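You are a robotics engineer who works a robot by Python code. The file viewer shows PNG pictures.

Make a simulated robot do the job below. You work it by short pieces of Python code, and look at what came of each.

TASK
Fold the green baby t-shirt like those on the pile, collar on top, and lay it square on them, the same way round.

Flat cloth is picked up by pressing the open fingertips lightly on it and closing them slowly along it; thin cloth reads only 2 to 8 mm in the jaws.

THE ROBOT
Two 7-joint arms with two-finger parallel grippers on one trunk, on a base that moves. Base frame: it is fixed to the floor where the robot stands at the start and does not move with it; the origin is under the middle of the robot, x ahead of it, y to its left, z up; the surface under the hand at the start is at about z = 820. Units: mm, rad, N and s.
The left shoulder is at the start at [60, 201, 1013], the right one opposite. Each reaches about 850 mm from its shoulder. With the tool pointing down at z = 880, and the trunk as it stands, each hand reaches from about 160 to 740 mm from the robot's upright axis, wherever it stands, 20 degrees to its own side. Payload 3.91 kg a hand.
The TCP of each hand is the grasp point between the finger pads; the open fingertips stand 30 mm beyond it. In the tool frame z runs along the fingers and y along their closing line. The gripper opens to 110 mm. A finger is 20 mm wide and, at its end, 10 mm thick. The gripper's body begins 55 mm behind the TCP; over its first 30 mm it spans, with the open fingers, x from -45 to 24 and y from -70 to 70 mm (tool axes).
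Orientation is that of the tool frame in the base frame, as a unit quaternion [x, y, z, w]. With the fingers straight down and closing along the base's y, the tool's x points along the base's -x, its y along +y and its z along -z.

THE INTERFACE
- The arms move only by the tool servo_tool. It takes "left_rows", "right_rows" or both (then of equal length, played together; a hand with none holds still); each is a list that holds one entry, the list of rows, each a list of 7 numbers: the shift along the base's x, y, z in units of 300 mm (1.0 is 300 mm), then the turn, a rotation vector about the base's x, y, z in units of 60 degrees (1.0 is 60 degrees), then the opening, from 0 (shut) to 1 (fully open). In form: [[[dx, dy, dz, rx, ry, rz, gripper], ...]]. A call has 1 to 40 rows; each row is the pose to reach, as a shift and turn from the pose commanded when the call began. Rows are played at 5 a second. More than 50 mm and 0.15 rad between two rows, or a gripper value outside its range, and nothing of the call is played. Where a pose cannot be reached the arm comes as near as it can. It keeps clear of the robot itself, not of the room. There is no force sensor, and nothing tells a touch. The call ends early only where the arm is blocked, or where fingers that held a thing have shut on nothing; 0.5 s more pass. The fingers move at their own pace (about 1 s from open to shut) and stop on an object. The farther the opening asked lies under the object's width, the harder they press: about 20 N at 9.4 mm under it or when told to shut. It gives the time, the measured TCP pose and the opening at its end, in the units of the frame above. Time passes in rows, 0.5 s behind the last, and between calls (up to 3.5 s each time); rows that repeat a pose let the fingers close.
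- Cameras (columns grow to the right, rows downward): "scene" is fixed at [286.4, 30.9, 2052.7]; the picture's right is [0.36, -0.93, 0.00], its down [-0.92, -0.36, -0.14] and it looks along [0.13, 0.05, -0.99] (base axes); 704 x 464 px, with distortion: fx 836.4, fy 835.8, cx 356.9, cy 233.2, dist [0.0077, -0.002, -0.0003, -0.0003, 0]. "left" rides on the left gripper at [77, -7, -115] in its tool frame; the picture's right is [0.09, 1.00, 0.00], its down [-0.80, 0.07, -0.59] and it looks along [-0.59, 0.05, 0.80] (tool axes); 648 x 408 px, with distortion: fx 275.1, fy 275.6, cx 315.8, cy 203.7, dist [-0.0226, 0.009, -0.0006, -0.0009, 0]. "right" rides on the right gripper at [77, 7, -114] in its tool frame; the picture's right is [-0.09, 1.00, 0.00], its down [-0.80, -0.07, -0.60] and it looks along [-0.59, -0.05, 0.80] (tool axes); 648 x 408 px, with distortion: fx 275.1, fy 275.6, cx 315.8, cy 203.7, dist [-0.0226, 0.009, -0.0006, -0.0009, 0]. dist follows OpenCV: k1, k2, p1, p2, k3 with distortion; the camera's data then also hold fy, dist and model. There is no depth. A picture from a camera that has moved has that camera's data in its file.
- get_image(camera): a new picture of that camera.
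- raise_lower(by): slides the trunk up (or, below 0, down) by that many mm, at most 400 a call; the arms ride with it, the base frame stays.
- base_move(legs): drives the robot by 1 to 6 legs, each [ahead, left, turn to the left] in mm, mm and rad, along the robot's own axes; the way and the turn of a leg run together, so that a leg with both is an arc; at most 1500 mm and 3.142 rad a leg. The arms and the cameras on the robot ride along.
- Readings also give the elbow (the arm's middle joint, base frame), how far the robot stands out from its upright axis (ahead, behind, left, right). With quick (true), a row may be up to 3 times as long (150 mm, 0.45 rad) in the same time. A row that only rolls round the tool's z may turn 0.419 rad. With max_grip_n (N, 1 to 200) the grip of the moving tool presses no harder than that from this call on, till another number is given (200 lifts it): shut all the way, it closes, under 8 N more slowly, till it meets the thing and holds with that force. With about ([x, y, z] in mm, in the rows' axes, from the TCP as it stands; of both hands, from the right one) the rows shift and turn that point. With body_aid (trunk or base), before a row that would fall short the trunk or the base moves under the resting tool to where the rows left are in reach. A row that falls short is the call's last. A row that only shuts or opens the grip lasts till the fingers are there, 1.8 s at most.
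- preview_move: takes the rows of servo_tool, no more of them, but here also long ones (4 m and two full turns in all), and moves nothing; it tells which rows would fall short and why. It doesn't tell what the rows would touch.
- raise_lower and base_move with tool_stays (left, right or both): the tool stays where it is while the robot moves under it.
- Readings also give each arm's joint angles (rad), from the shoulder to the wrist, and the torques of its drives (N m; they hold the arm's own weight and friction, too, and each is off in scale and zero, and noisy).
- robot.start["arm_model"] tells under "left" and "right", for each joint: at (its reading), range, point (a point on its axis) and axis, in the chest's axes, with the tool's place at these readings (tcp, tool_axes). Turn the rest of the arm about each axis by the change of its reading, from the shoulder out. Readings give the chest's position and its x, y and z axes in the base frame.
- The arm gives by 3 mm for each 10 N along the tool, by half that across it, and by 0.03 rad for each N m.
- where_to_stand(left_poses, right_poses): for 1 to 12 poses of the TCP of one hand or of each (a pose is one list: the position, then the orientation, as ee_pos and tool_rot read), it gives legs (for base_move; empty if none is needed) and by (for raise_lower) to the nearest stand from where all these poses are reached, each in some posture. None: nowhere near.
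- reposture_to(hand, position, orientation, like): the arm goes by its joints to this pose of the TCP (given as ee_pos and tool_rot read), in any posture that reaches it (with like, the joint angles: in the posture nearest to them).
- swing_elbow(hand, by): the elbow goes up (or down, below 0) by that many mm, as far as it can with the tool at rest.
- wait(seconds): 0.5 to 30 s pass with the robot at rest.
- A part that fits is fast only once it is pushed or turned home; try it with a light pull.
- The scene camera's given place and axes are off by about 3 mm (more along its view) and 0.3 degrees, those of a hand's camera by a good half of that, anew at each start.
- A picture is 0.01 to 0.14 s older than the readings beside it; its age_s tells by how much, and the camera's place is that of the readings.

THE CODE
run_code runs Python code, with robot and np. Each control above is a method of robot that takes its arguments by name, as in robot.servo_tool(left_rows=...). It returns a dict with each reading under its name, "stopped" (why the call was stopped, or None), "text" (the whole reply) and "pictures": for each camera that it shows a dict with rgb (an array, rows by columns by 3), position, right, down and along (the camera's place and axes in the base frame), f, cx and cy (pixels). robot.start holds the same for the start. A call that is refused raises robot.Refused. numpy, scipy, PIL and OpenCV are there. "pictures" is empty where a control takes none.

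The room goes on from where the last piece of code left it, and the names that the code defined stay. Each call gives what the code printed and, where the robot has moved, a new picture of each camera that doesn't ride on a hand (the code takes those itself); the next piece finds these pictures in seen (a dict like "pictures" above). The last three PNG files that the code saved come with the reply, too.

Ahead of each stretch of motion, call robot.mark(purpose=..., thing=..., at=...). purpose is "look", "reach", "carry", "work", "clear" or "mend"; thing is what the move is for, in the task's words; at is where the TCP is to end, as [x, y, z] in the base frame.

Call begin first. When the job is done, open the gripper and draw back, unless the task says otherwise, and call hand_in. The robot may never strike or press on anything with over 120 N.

Request:
begin()

```text
The code runs in /workdir/runs/start0.
time: 0.0
left_ee_pos: [452.2, 277.6, 1153.9]
left_tool_rot: [0.0, 1.0, 0.0, 0.0]
left_gripper_width: 109.9
left_joint angles: [-0.145, 0.246, -0.031, 1.25, -0.342, 1.681, 0.082]
left_joint torques: [-3.04, -13.62, 2.24, -5.97, -0.21, -0.05, -0.11]
left_elbow: [141.0, 303.0, 1325.0]
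right_ee_pos: [368.5, -83.9, 1177.8]
right_tool_rot: [0.001, 1.0, 0.001, -0.001]
right_gripper_width: 109.9
right_joint angles: [-0.51, 0.23, 0.187, 1.412, -0.312, 1.724, 0.682]
right_joint torques: [-3.14, -7.19, 1.81, -5.51, -0.05, -0.02, -0.02]
right_elbow: [127.0, -279.0, 1335.0]
trunk travel left (down, up): [-457.0, 133.0]
robot x, y, heading: [-1.4, -0.8, -0.001]
stands out: [500.0, 290.0, 370.0, 360.0]
chest position: [1.5, 0.4, 1013.0]
chest axes: [[1.0, 0.0, -0.0015], [0.0, 1.0, -0.0004], [0.0015, 0.0004, 1.0]]
at 0 s; pictures: scene
```

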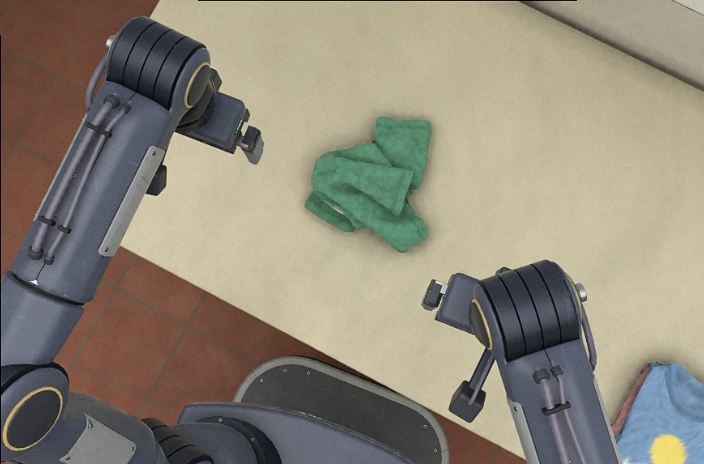

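```python
import numpy as np, cv2
from PIL import Image
print(robot.start.keys())
for k,v in robot.start.items():
    if k not in('pictures',): print(k, v)
P={}
for c in ['scene','left','right']:
    r=robot.get_image(camera=c)
    p=r['pictures'][c]; P[c]=p
    print(c,{k:v for k,v in p.items() if k!='rgb'})
    im=Image.fromarray(p['rgb']); im=im.resize((im.width*2,im.height*2),Image.LANCZOS); im.save(f'{c}0.png')
```

```text
dict_keys(['stopped', 'text', 'time', 'left_ee_pos', 'left_tool_rot', 'left_gripper_width', 'left_joint angles', 'left_joint torques', 'left_elbow', 'right_ee_pos', 'right_tool_rot', 'right_gripper_width', 'right_joint angles', 'right_joint torques', 'right_elbow', 'trunk travel left (down, up)', 'robot x, y, heading', 'stands out', 'chest position', 'chest axes', 'pictures', 'arm_model'])
stopped None
text time: 0.0
left_ee_pos: [452.2, 277.6, 1153.9]
left_tool_rot: [0.0, 1.0, 0.0, 0.0]
left_gripper_width: 109.9
left_joint angles: [-0.145, 0.246, -0.031, 1.25, -0.342, 1.681, 0.082]
left_joint torques: [-3.04, -13.62, 2.24, -5.97, -0.21, -0.05, -0.11]
left_elbow: [141.0, 303.0, 1325.0]
right_ee_pos: [368.5, -83.9, 1177.8]
right_tool_rot: [0.001, 1.0, 0.001, -0.001]
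right_gripper_width: 109.9
right_joint angles: [-0.51, 0.23, 0.187, 1.412, -0.312, 1.724, 0.682]
right_joint torques: [-3.14, -7.19, 1.81, -5.51, -0.05, -0.02, -0.02]
right_elbow: [127.0, -279.0, 1335.0]
trunk travel left (down, up): [-457.0, 133.0]
robot x, y, heading: [-1.4, -0.8, -0.001]
stands out: [500.0, 290.0, 370.0, 360.0]
chest position: [1.5, 0.4, 1013.0]
chest axes: [[1.0, 0.0, -0.0015], [0.0, 1.0, -0.0004], [0.0015, 0.0004, 1.0]]
time 0.0
left_ee_pos [452.2, 277.6, 1153.9]
left_tool_rot [0.0, 1.0, 0.0, 0.0]
left_gripper_width 109.9
left_joint angles [-0.145, 0.246, -0.031, 1.25, -0.342, 1.681, 0.082]
left_joint torques [-3.04, -13.62, 2.24, -5.97, -0.21, -0.05, -0.11]
left_elbow [141.0, 303.0, 1325.0]
right_ee_pos [368.5, -83.9, 1177.8]
right_tool_rot [0.001, 1.0, 0.001, -0.001]
right_gripper_width 109.9
right_joint angles [-0.51, 0.23, 0.187, 1.412, -0.312, 1.724, 0.682]
right_joint torques [-3.14, -7.19, 1.81, -5.51, -0.05, -0.02, -0.02]
right_elbow [127.0, -279.0, 1335.0]
trunk travel left (down, up) [-457.0, 133.0]
robot x, y, heading [-1.4, -0.8, -0.001]
stands out [500.0, 290.0, 370.0, 360.0]
chest position [1.5, 0.4, 1013.0]
chest axes [[1.0, 0.0, -0.0015], [0.0, 1.0, -0.0004], [0.0015, 0.0004, 1.0]]
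arm_model {'left': {'at': [-0.14539, 0.24557, -0.03124, 1.24896, -0.34278, 1.68145, 0.08238], 'range': [[-2.25147, 2.25147], [-1.46608, 2.05949], [-2.56563, 2.56563], [0.03491, 2.6529], [-2.86234, 2.86234], [-2.00713, 2.00713], [-3.00197, 3.00197]], 'point': [[58.7, 145.9, -150.8], [58.5, 201.1, 0.4], [82.7, 231.4, 94.0], [139.4, 302.2, 312.6], [238.2, 294.0, 323.8], [448.3, 276.6, 347.7], [448.5, 276.6, 277.7]], 'axis': [[-0.0014, 0.3426, 0.9395], [0.1455, 0.9296, -0.3387], [-0.2392, -0.2992, -0.9237], [0.1154, 0.9358, -0.333], [-0.9903, 0.0821, -0.1125], [0.0825, 0.9966, 0.0011], [-0.0021, -0.0009, 1.0]], 'slides': [False, False, False, False, False, False, False], 'tcp': [448.8, 276.7, 142.7], 'tool_axes': [[-1.0, 0.0002, -0.0021], [0.0002, 1.0, 0.0009], [0.0021, 0.0009, -1.0]]}, 'right': {'at': [-0.50876, 0.23021, 0.18692, 1.41284, -0.31154, 1.72473, 0.68312], 'range': [[-2.25147, 2.25147], [-1.46608, 2.05949], [-2.56563, 2.56563], [0.03491, 2.6529], [-2.86234, 2.86234], [-2.00713, 2.00713], [-3.00197, 3.00197]], 'point': [[58.7, -146.5, -150.9], [58.5, -201.8, 0.2], [78.5, -225.1, 96.9], [125.3, -279.4, 322.3], [201.9, -217.3, 337.9], [364.6, -85.2, 371.0], [364.7, -85.0, 301.0]], 'axis': [[0.0014, 0.3432, -0.9393], [-0.4876, 0.8203, 0.299], [0.1978, -0.2298, 0.9529], [-0.6372, 0.7086, 0.3032], [0.7668, 0.6226, 0.1561], [-0.6304, 0.7763, 0.0004], [0.0019, 0.002, -1.0]], 'slides': [False, False, False, False, False, False, False], 'tcp': [365.0, -84.8, 166.0], 'tool_axes': [[-1.0, 0.001, -0.0019], [0.001, 1.0, 0.002], [0.0019, 0.002, -1.0]]}}
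scene {'position': array([ 286.4,   30.9, 2052.7]), 'right': array([ 0.3622, -0.9321,  0.    ]), 'down': array([-0.9225, -0.3585, -0.1429]), 'along': array([ 0.1332,  0.0518, -0.9897]), 'f': 836.4, 'cx': 356.9, 'cy': 233.2, 'fy': 835.8, 'dist': array([ 0.0077, -0.002 , -0.0003, -0.0003,  0.    ]), 'model': 'radial', 'age_s': 0.063}
left {'position': array([ 374.7,  270.6, 1269.5]), 'right': array([-8.84e-02,  9.96e-01,  8.00e-04]), 'down': array([0.8008, 0.0706, 0.5947]), 'along': array([ 0.5923,  0.0532, -0.8039]), 'f': 275.1, 'cx': 315.8, 'cy': 203.7, 'fy': 275.6, 'dist': array([-0.0226,  0.009 , -0.0006, -0.0009,  0.    ]), 'model': 'radial', 'age_s': 0.025}
right {'position': array([ 291.9,  -77.2, 1292.3]), 'right': array([0.0885, 0.996 , 0.0017]), 'down': array([ 0.8011, -0.0723,  0.5942]), 'along': array([ 0.5921, -0.0511, -0.8043]), 'f': 275.1, 'cx': 315.8, 'cy': 203.7, 'fy': 275.6, 'dist': array([-0.0226,  0.009 , -0.0006, -0.0009,  0.    ]), 'model': 'radial', 'age_s': 0.027}
at 0 s; pictures: scene0.png, left0.png, right0.png
```

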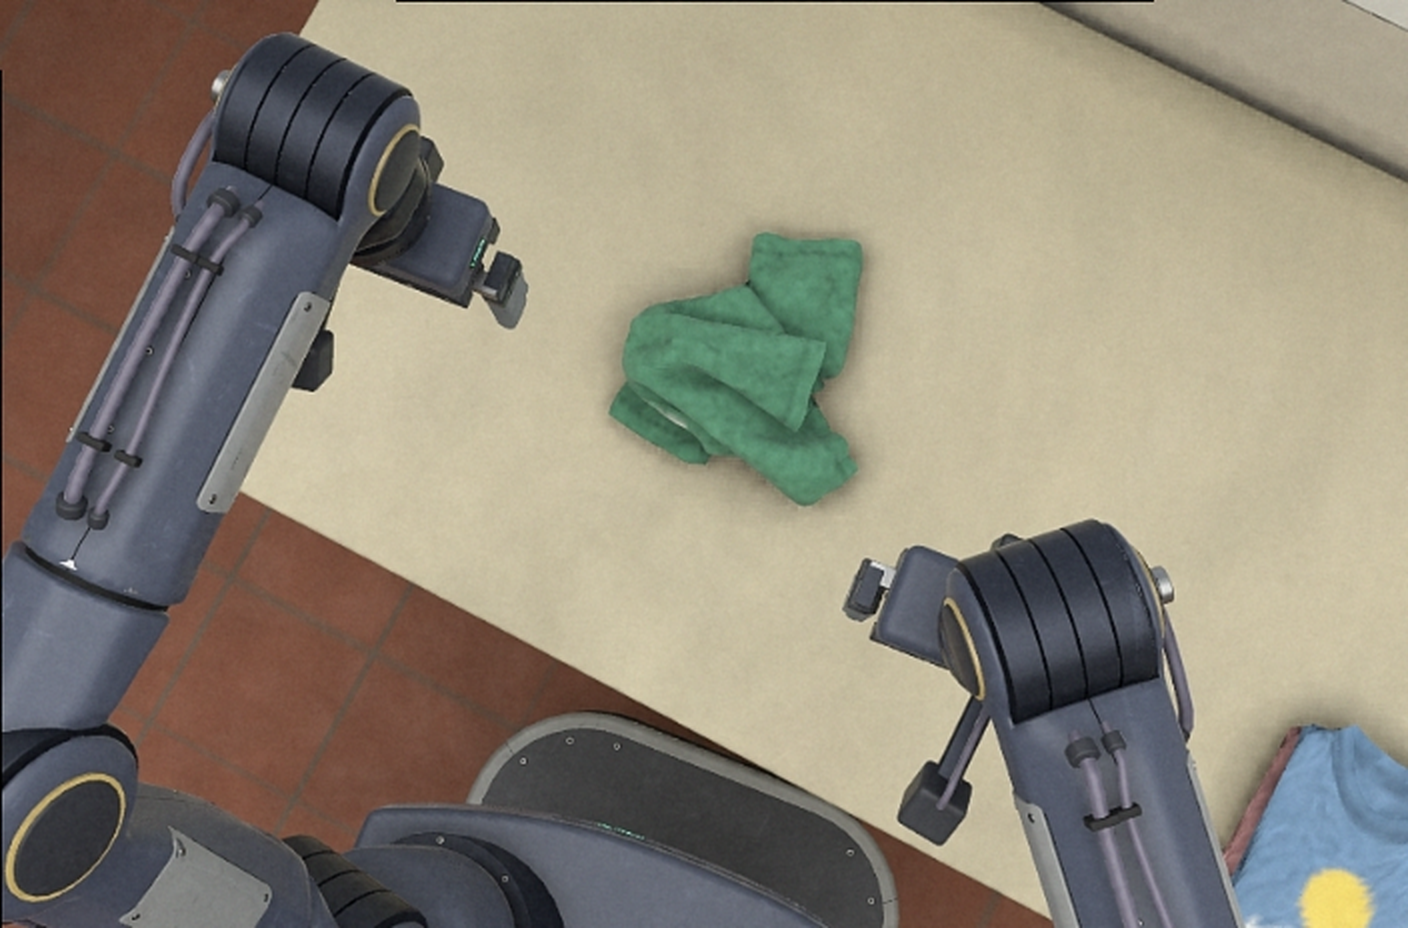

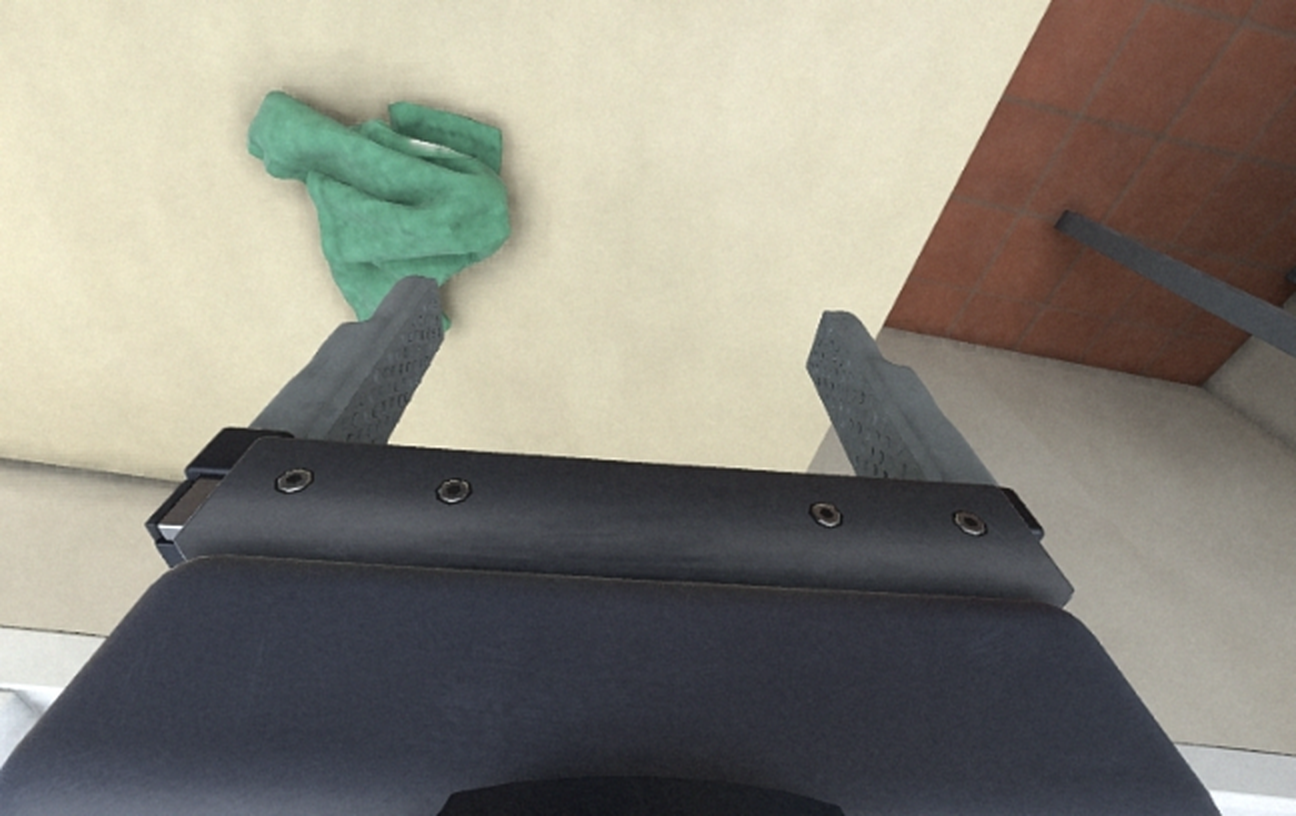

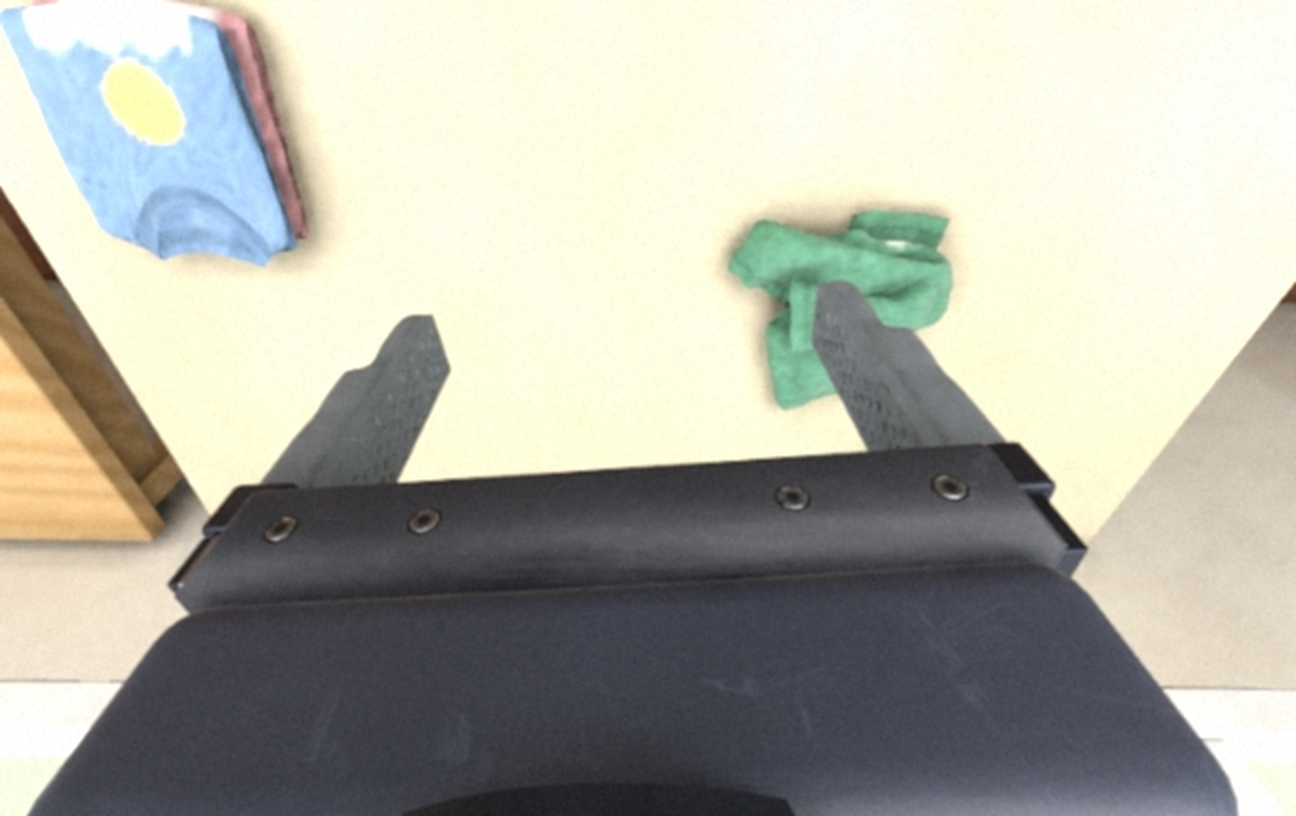

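```python
from PIL import ImageDraw
def KD(p):
    K=np.array([[p['f'],0,p['cx']],[0,p.get('fy',p['f']),p['cy']],[0,0,1.]]); return K,np.array(p.get('dist',np.zeros(5)),float)
def Rcam(p):
    R=np.array([p['right'],p['down'],p['along']],float)
    U,_,Vt=np.linalg.svd(R); return U@Vt
def proj(p,X):
    X=np.atleast_2d(np.array(X,float)); K,D=KD(p); Xc=(X-p['position'])@Rcam(p).T
    x=Xc[:,0]/Xc[:,2]; y=Xc[:,1]/Xc[:,2]; r2=x*x+y*y
    k1,k2,p1,p2,k3=D
    s=1+k1*r2+k2*r2**2+k3*r2**3
    xd=x*s+2*p1*x*y+p2*(r2+2*x*x); yd=y*s+p1*(r2+2*y*y)+2*p2*x*y
    uv=np.c_[K[0,0]*xd+K[0,2],K[1,1]*yd+K[1,2]]
    uv[(Xc[:,2]<1)|(r2>4)]=-1e4
    return uv
def ray(p,uv):
    K,D=KD(p); n=cv2.undistortPoints(np.array(uv,float).reshape(-1,1,2),K,D).reshape(-1,2)
    d=np.c_[n,np.ones(len(n))]@Rcam(p); return d/np.linalg.norm(d,axis=1,keepdims=True)
def back(p,uv,z=820):
    d=ray(p,uv); t=(z-p['position'][2])/d[:,2]; return p['position']+d*t[:,None]
def tri(obs):
    A=np.zeros((3,3));b=np.zeros(3)
    for p,uv in obs:
        d=ray(p,[uv])[0]; M=np.eye(3)-np.outer(d,d); A+=M;b+=M@p['position']
    X=np.linalg.solve(A,b)
    return X,[np.round(proj(p,X)[0]-uv,1) for p,uv in obs]
def ortho(p,x0,x1,y0,y1,z=820,s=2.0,grid=50,name=None,pts=None):
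    # up = +x, left=+y
    H=int((x1-x0)*s);W=int((y1-y0)*s)
    xs=x1-(np.arange(H)+.5)/s; ys=y1-(np.arange(W)+.5)/s
    XX,YY=np.meshgrid(xs,ys,indexing='ij')
    uv=proj(p,np.c_[XX.ravel(),YY.ravel(),np.full(H*W,z)]).astype(np.float32)
    im=cv2.remap(p['rgb'],uv[:,0].reshape(H,W),uv[:,1].reshape(H,W),cv2.INTER_CUBIC)
    im=Image.fromarray(im).convert('RGB'); d=ImageDraw.Draw(im,'RGBA')
    if grid:
        for x in np.arange(np.ceil(x0/grid)*grid,x1,grid):
            r=(x1-x)*s; d.line([(0,r),(W,r)],fill=(0,0,255,50)); d.text((2,r+1),f'x{int(x)}',fill=(0,0,160,255))
        for y in np.arange(np.ceil(y0/grid)*grid,y1,grid):
            c=(y1-y)*s; d.line([(c,0),(c,H)],fill=(0,0,255,50)); d.text((c+2,2),f'y{int(y)}',fill=(0,0,160,255))
    if pts is not None:
        for q in pts:
            c=(y1-q[1])*s;r=(x1-q[0])*s; d.ellipse([c-4,r-4,c+4,r+4],outline=(255,0,0,255),width=2)
    if name: im.save(name)
    return im
ortho(P['scene'],100,850,-550,550,s=1.2,name='o1.png')
ortho(P['right'],100,850,-650,550,s=1.2,name='o2.png')
ortho(P['scene'],330,650,-100,220,z=830,s=3.5,name='o3.png')
```

```text
at 0 s; pictures: o1.png, o2.png, o3.png
```

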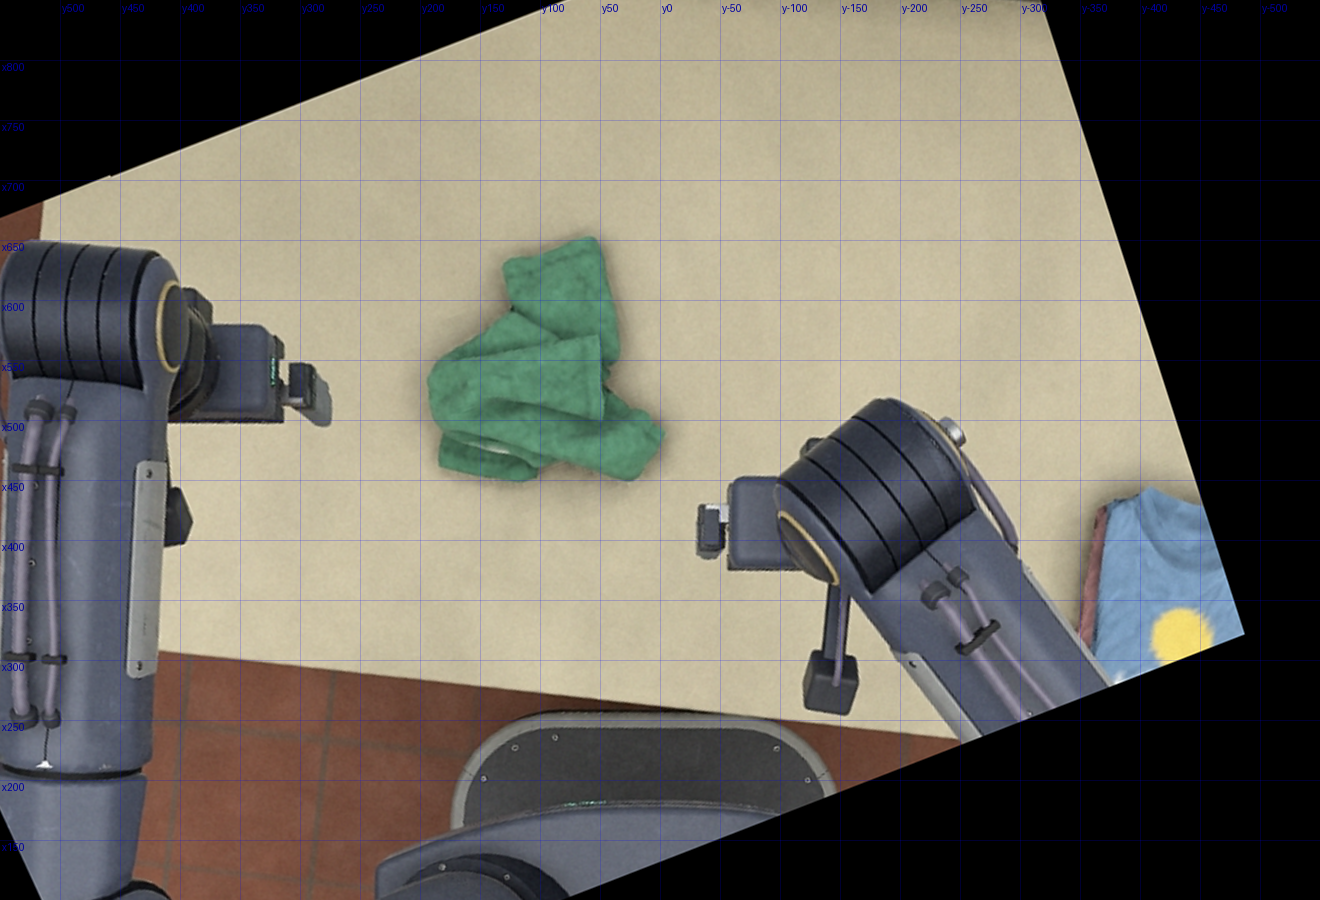

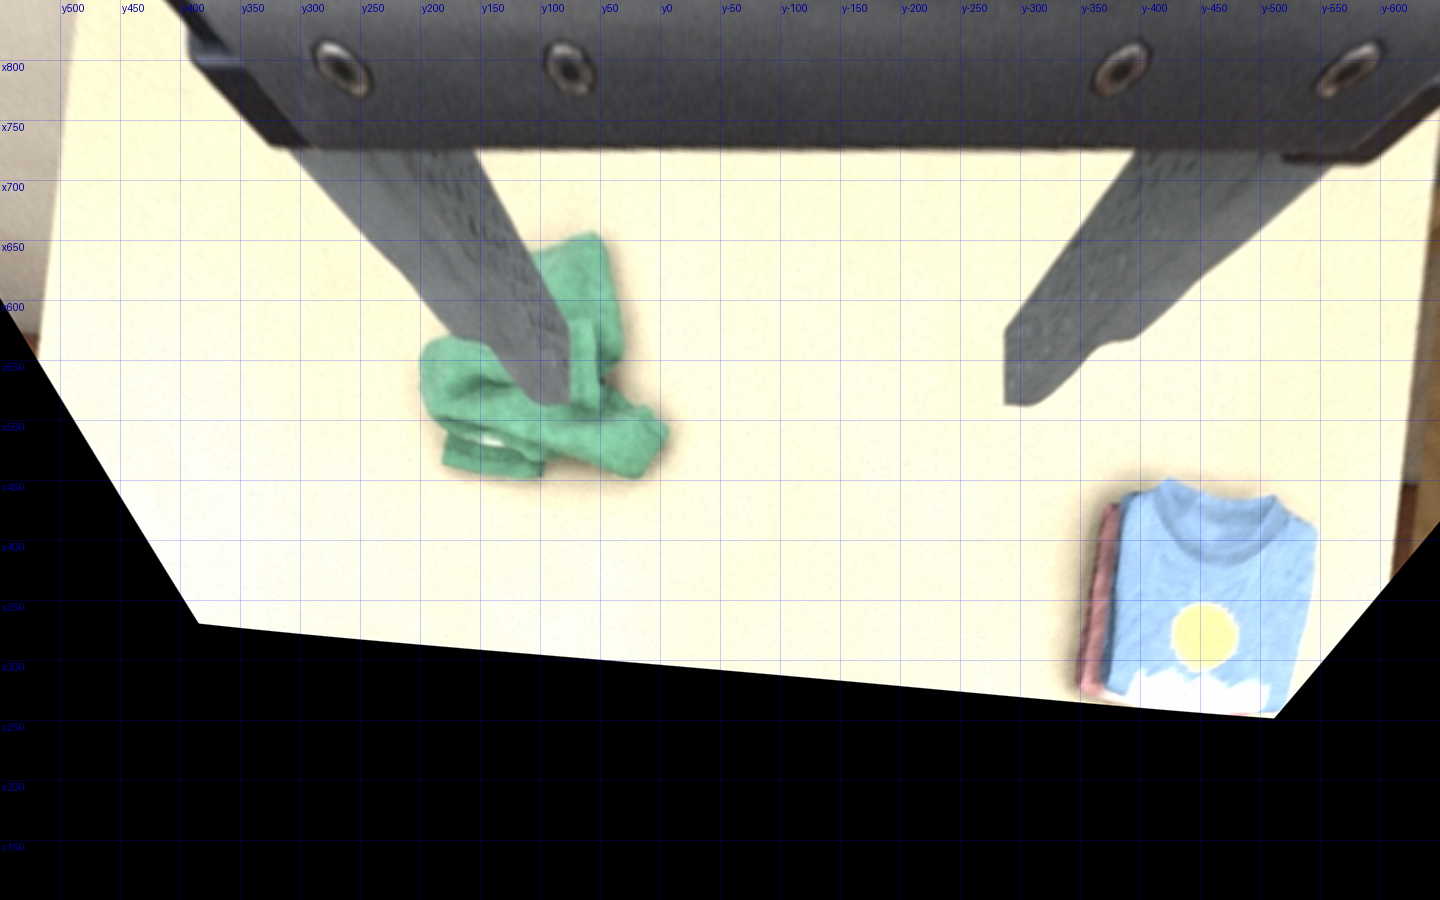

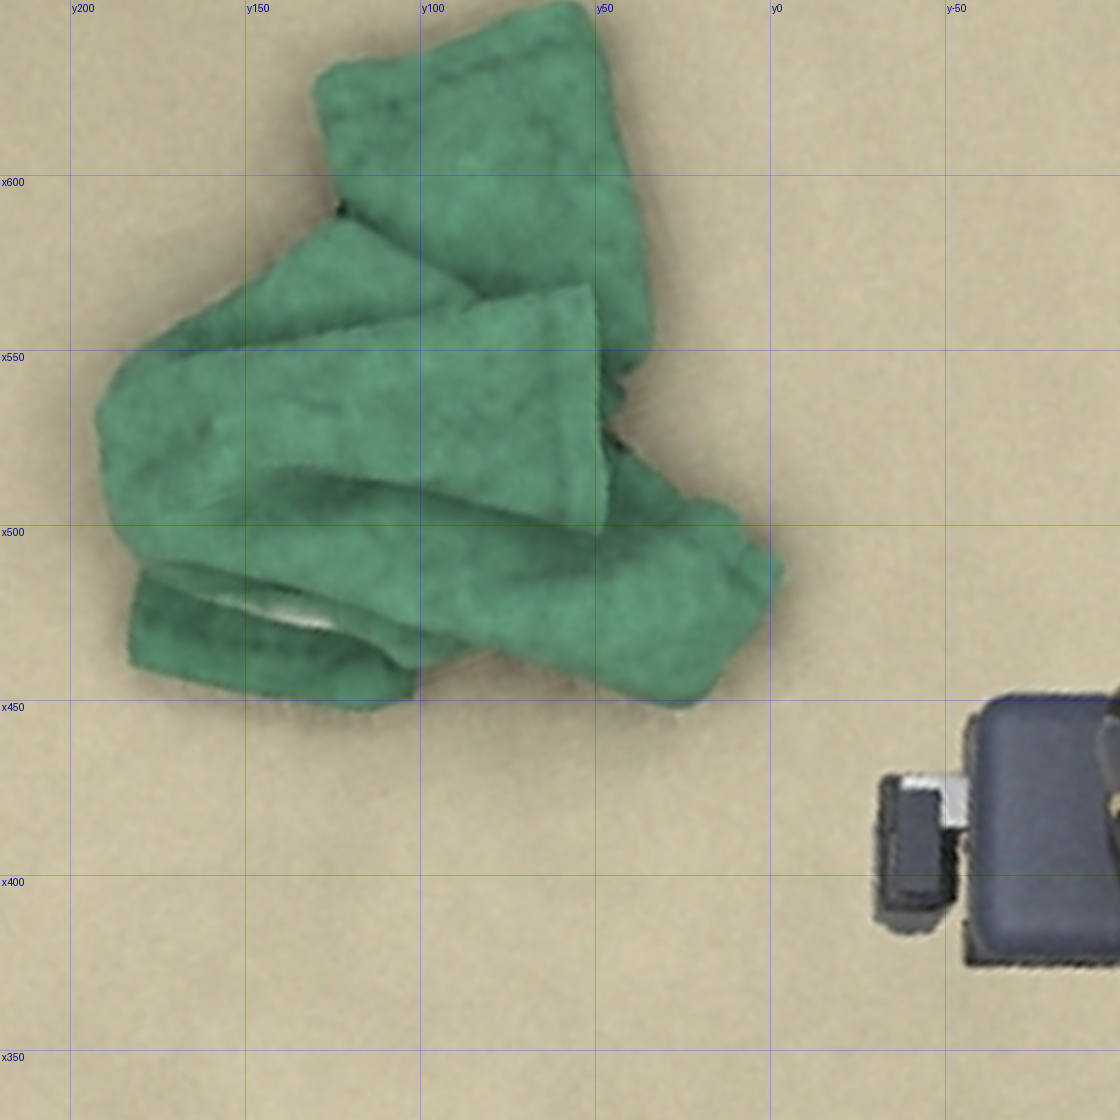

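```python
def avg(c,n=8):
    ps=[robot.get_image(camera=c)['pictures'][c] for i in range(n)]
    p=dict(ps[-1]); p['rgb']=np.mean([q['rgb'].astype(float) for q in ps],0).round().astype(np.uint8); return p
def crop(p,u0,v0,u1,v1,s=5,name=None,gain=1.0,grid=20):
    a=p['rgb'][v0:v1,u0:u1].astype(float)
    if gain!=1: 
        m=a.mean(); a=(a-m)*gain+m
    im=Image.fromarray(np.clip(a,0,255).astype(np.uint8)).resize(((u1-u0)*s,(v1-v0)*s),Image.LANCZOS)
    d=ImageDraw.Draw(im,'RGBA')
    if grid:
        for u in range((u0//grid+1)*grid,u1,grid):
            c=(u-u0+.5)*s; d.line([(c,0),(c,8)],fill=(255,0,0,255)); d.text((c+2,8),str(u),fill=(255,0,0,255))
        for v in range((v0//grid+1)*grid,v1,grid):
            r=(v-v0+.5)*s; d.line([(0,r),(8,r)],fill=(255,0,0,255)); d.text((10,r),str(v),fill=(255,0,0,255))
    if name: im.save(name)
    return im
for c in P: P[c]=avg(c,6)
P0=dict(P)
crop(P['scene'],290,105,445,265,7,'c1.png',1.4)
crop(P['left'],110,30,270,175,7,'c2.png',1.4)
crop(P['right'],0,0,170,145,7,'c3.png',1.2)
```

```text
at 0 s; pictures: c1.png, c2.png, c3.png
```

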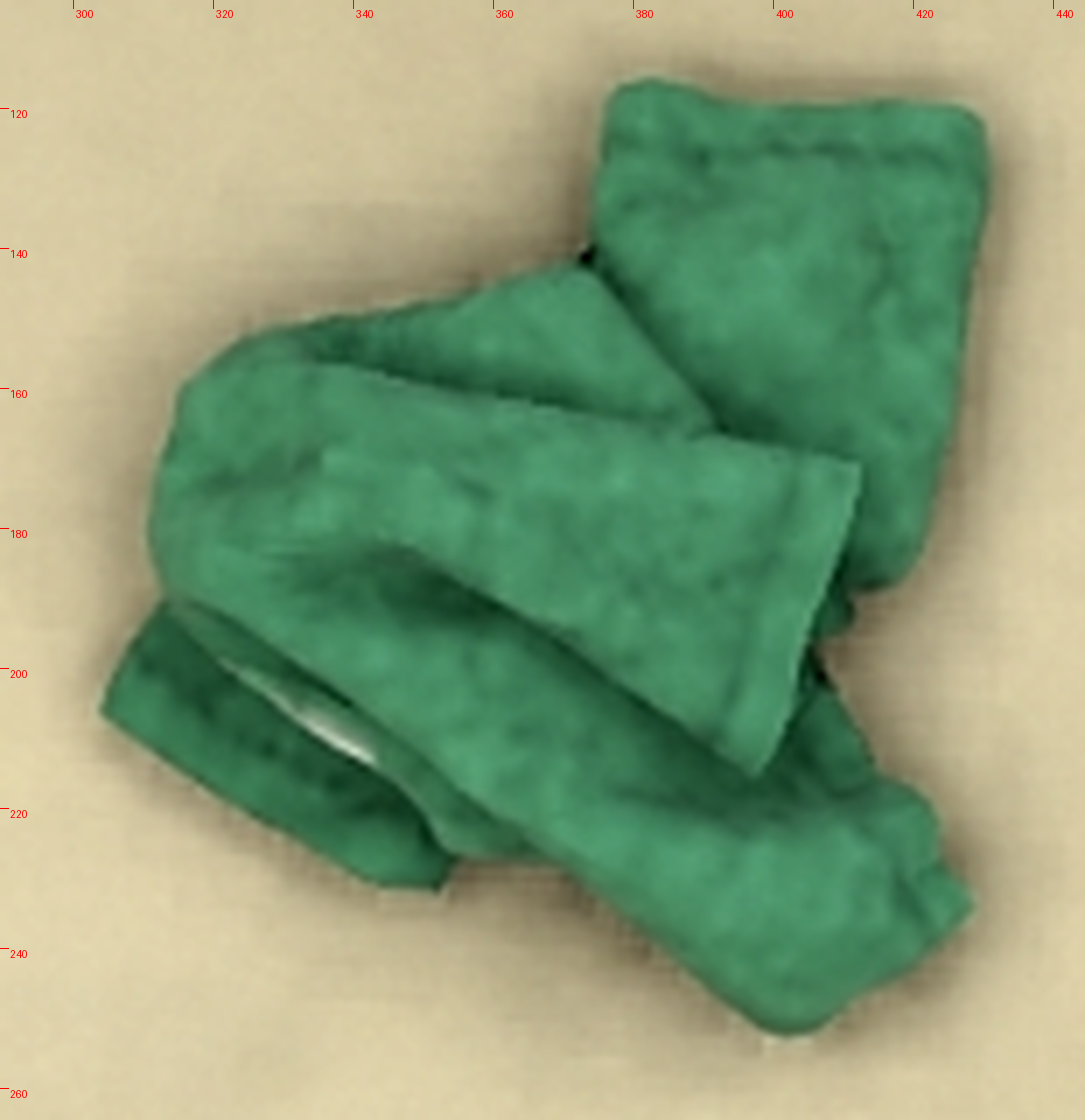

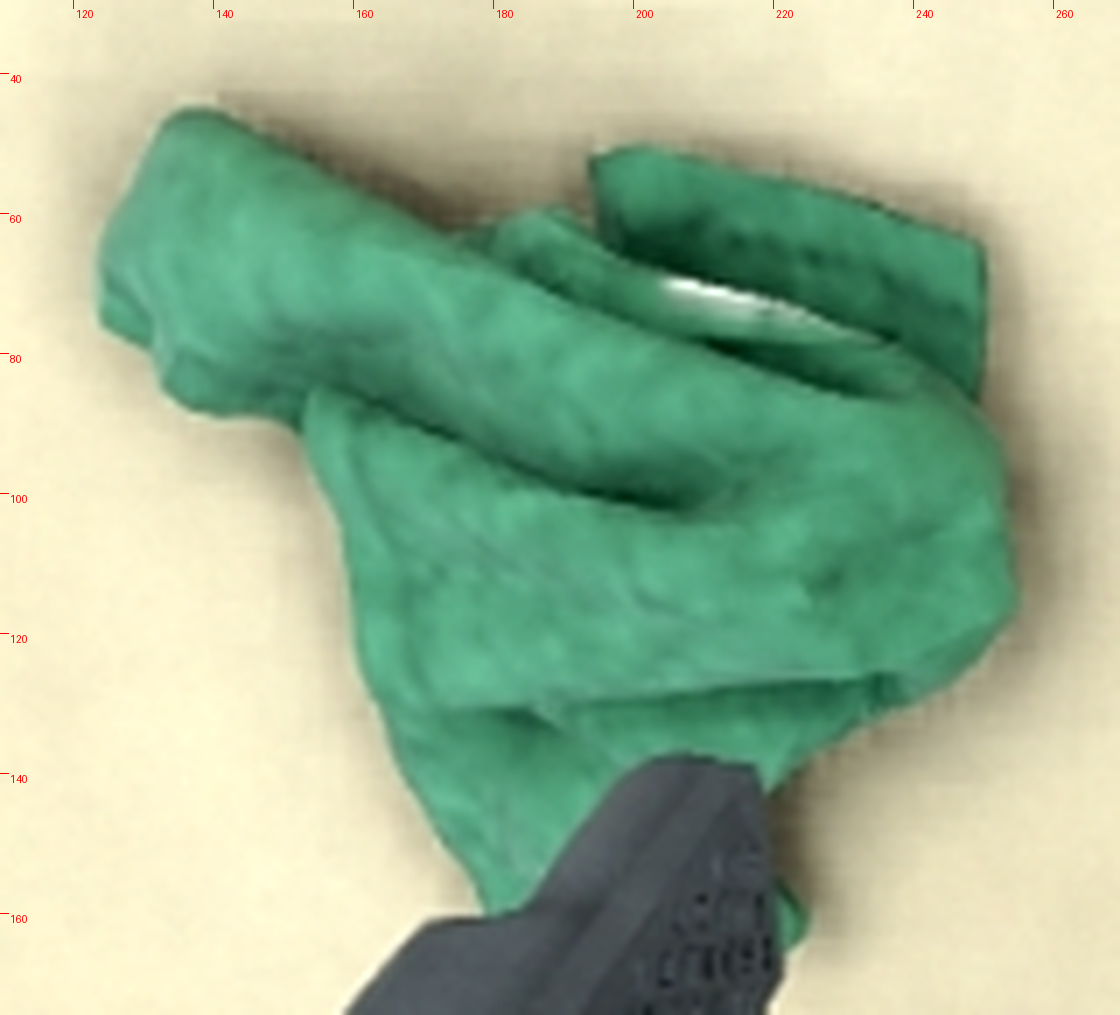

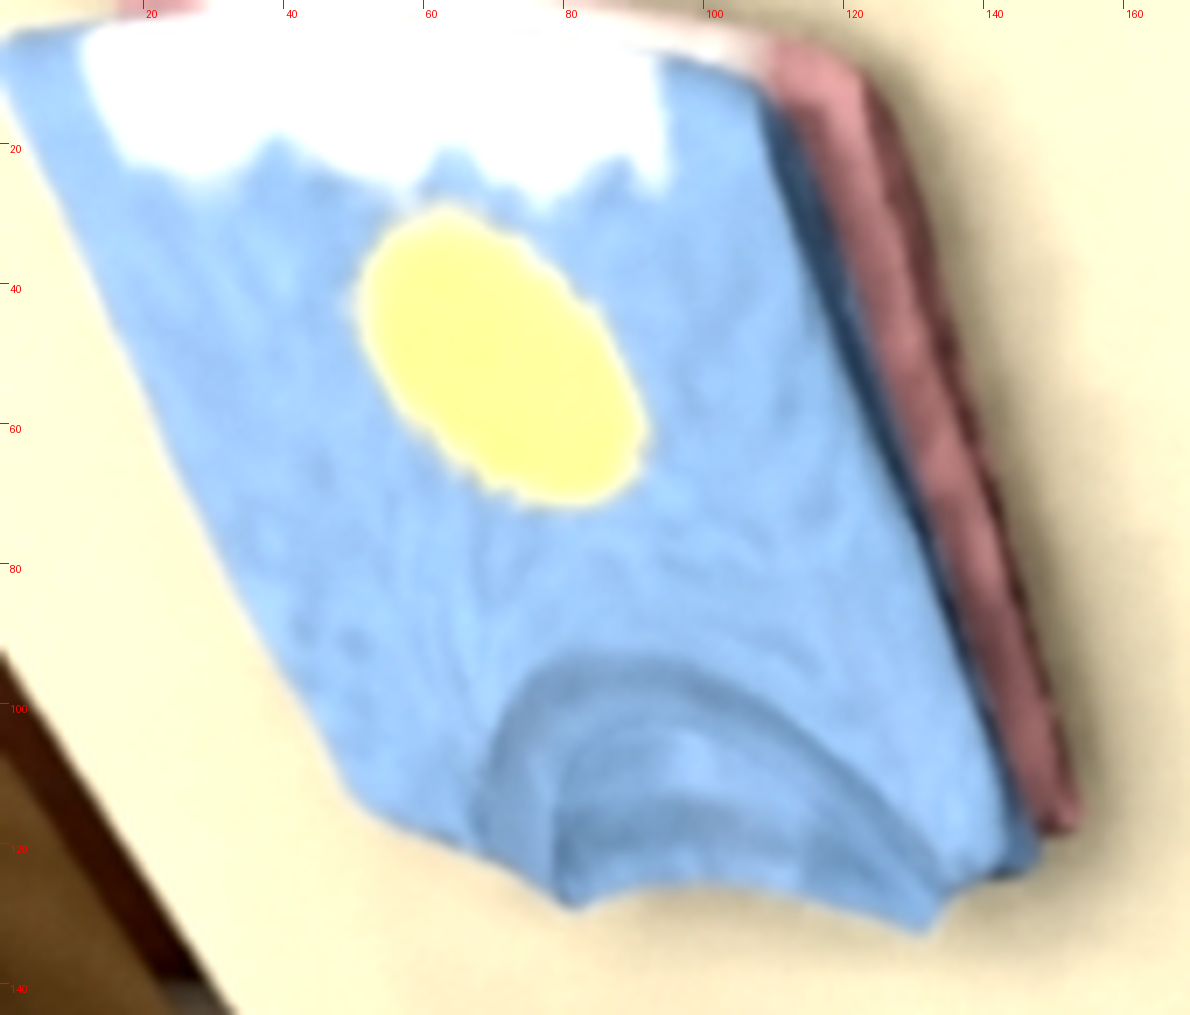

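```python
S,L,Rr=P['scene'],P['left'],P['right']
crop(Rr,355,95,485,215,8,'c1.png',1.3,grid=10)
crop(S,600,350,704,464,8,'c2.png',1.2,grid=10)
for nm,o in {'B1':[(S,(304,206)),(L,(249.7,64.3))],'B2':[(S,(352.3,231.5)),(L,(193.6,52))],'hemfold':[(S,(397.5,215.3)),(L,(154.5,85.3))],'hemc':[(S,(412.3,170.7)),(L,(170,131))],'c4':[(S,(428.5,234)),(L,(124,75))],'print':[(S,(343,213.5)),(L,(204,70))],
 'collartip':[(S,(653,362)),(Rr,(131.5,133))],'sun':[(S,(668,451)),(Rr,(71.3,50.3))]}.items():
    X,e=tri(o); print(nm,X.round(1),e)
```

```text
B1 [458.5 182.4 830.9] [array([-0.3,  1.2]), array([0.2, 1.5])]
B2 [449.7 102.2 826.7] [array([-0.3,  1. ]), array([0.2, 1.3])]
hemfold [493.   48.  851.4] [array([-0.1,  0.7]), array([0.2, 0.7])]
hemc [564.7  51.3 843.8] [array([0. , 0.7]), array([0.3, 0.6])]
c4 [487.2  -4.2 831.6] [array([-0.1,  0.4]), array([0.2, 0.5])]
print [466.4 122.8 852.7] [array([-0.2,  0.8]), array([0.2, 0.9])]
collartip [ 415.8 -338.8  934.3] [array([0.4, 2.1]), array([1.8, 1.6])]
sun [ 316.9 -419.2  861.5] [array([-0.3,  1.1]), array([0.8, 1.3])]
at 0 s; pictures: c1.png, c2.png
```

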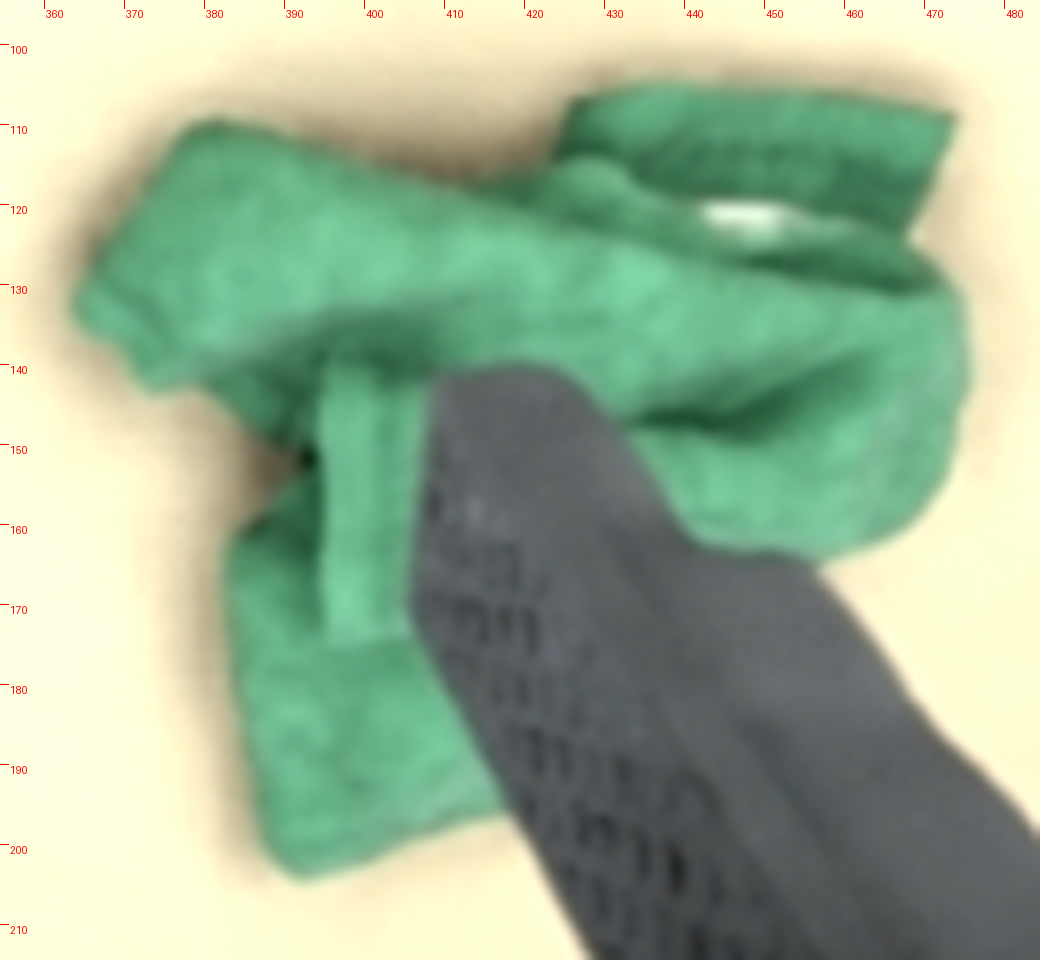

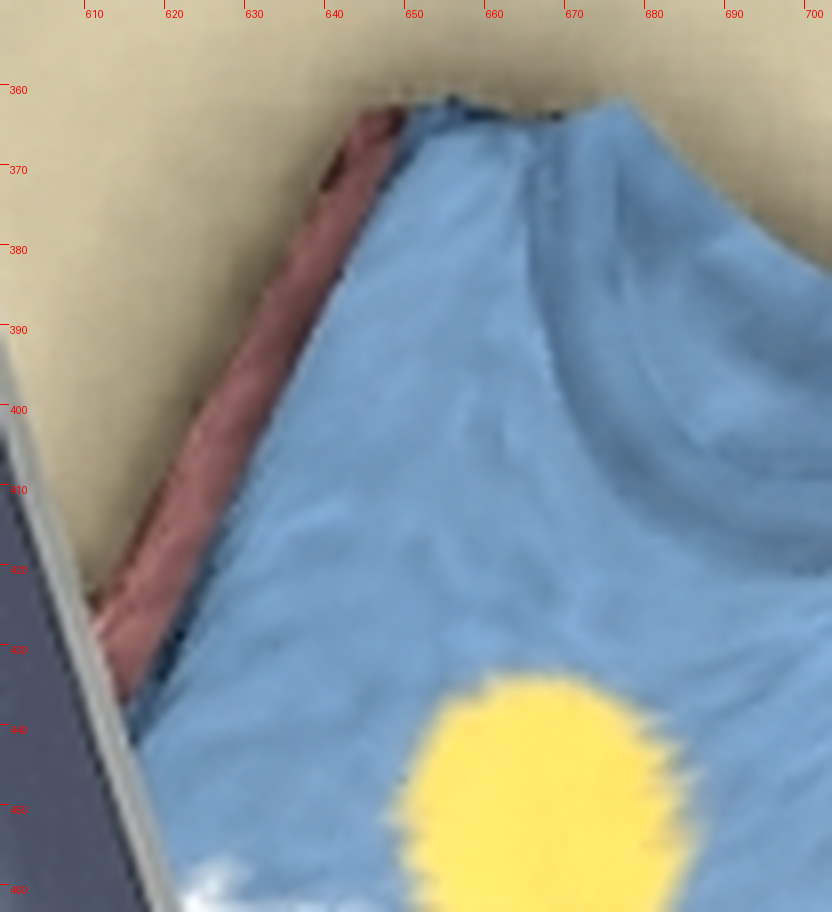

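```python
for nm,o in {'collartip':[(S,(677.5,362)),(Rr,(131.5,133))],'B1':[(Rr,(474.3,109)),(L,(249.7,64.3))],'B2':[(Rr,(425.7,107)),(L,(193.6,52))],'hemc':[(Rr,(395.3,175.3)),(L,(170,131)),(S,(412.3,170.7))],
  'Aright':[(Rr,(390.5,204)),(S,(429,120.5))],'pink':[(S,(644.5,363.5)),(Rr,(153,118))]}.items():
    X,e=tri(o); print(nm,X.round(1),e)
ortho(Rr,220,480,-570,-310,z=858,s=4,grid=20,name='o1.png')
ortho(S,420,680,-30,230,z=830,s=4,grid=20,name='o2.png')
ortho(L,300,1000,-400,700,z=820,s=1.2,grid=50,name='o3.png')
```

```text
collartip [ 438.9 -394.1  860.6] [array([0.1, 0.4]), array([0.3, 0.3])]
B1 [459.9 180.2 823.4] [array([ 0.4, -1.2]), array([-0.3,  1.4])]
B2 [451.3  98.4 818.4] [array([ 0.3, -1.2]), array([-0.2,  1.4])]
hemc [565.9  50.6 844.4] [array([ 0.7, -1.4]), array([-0.1,  1.4]), array([0.8, 0. ])]
Aright [654.7  54.2 818.6] [array([ 0.9, -0.5]), array([ 1.4, -0.2])]
pink [ 421.6 -355.4  848.4] [array([0.1, 0.3]), array([0.3, 0.2])]
at 0 s; pictures: o1.png, o2.png, o3.png
```

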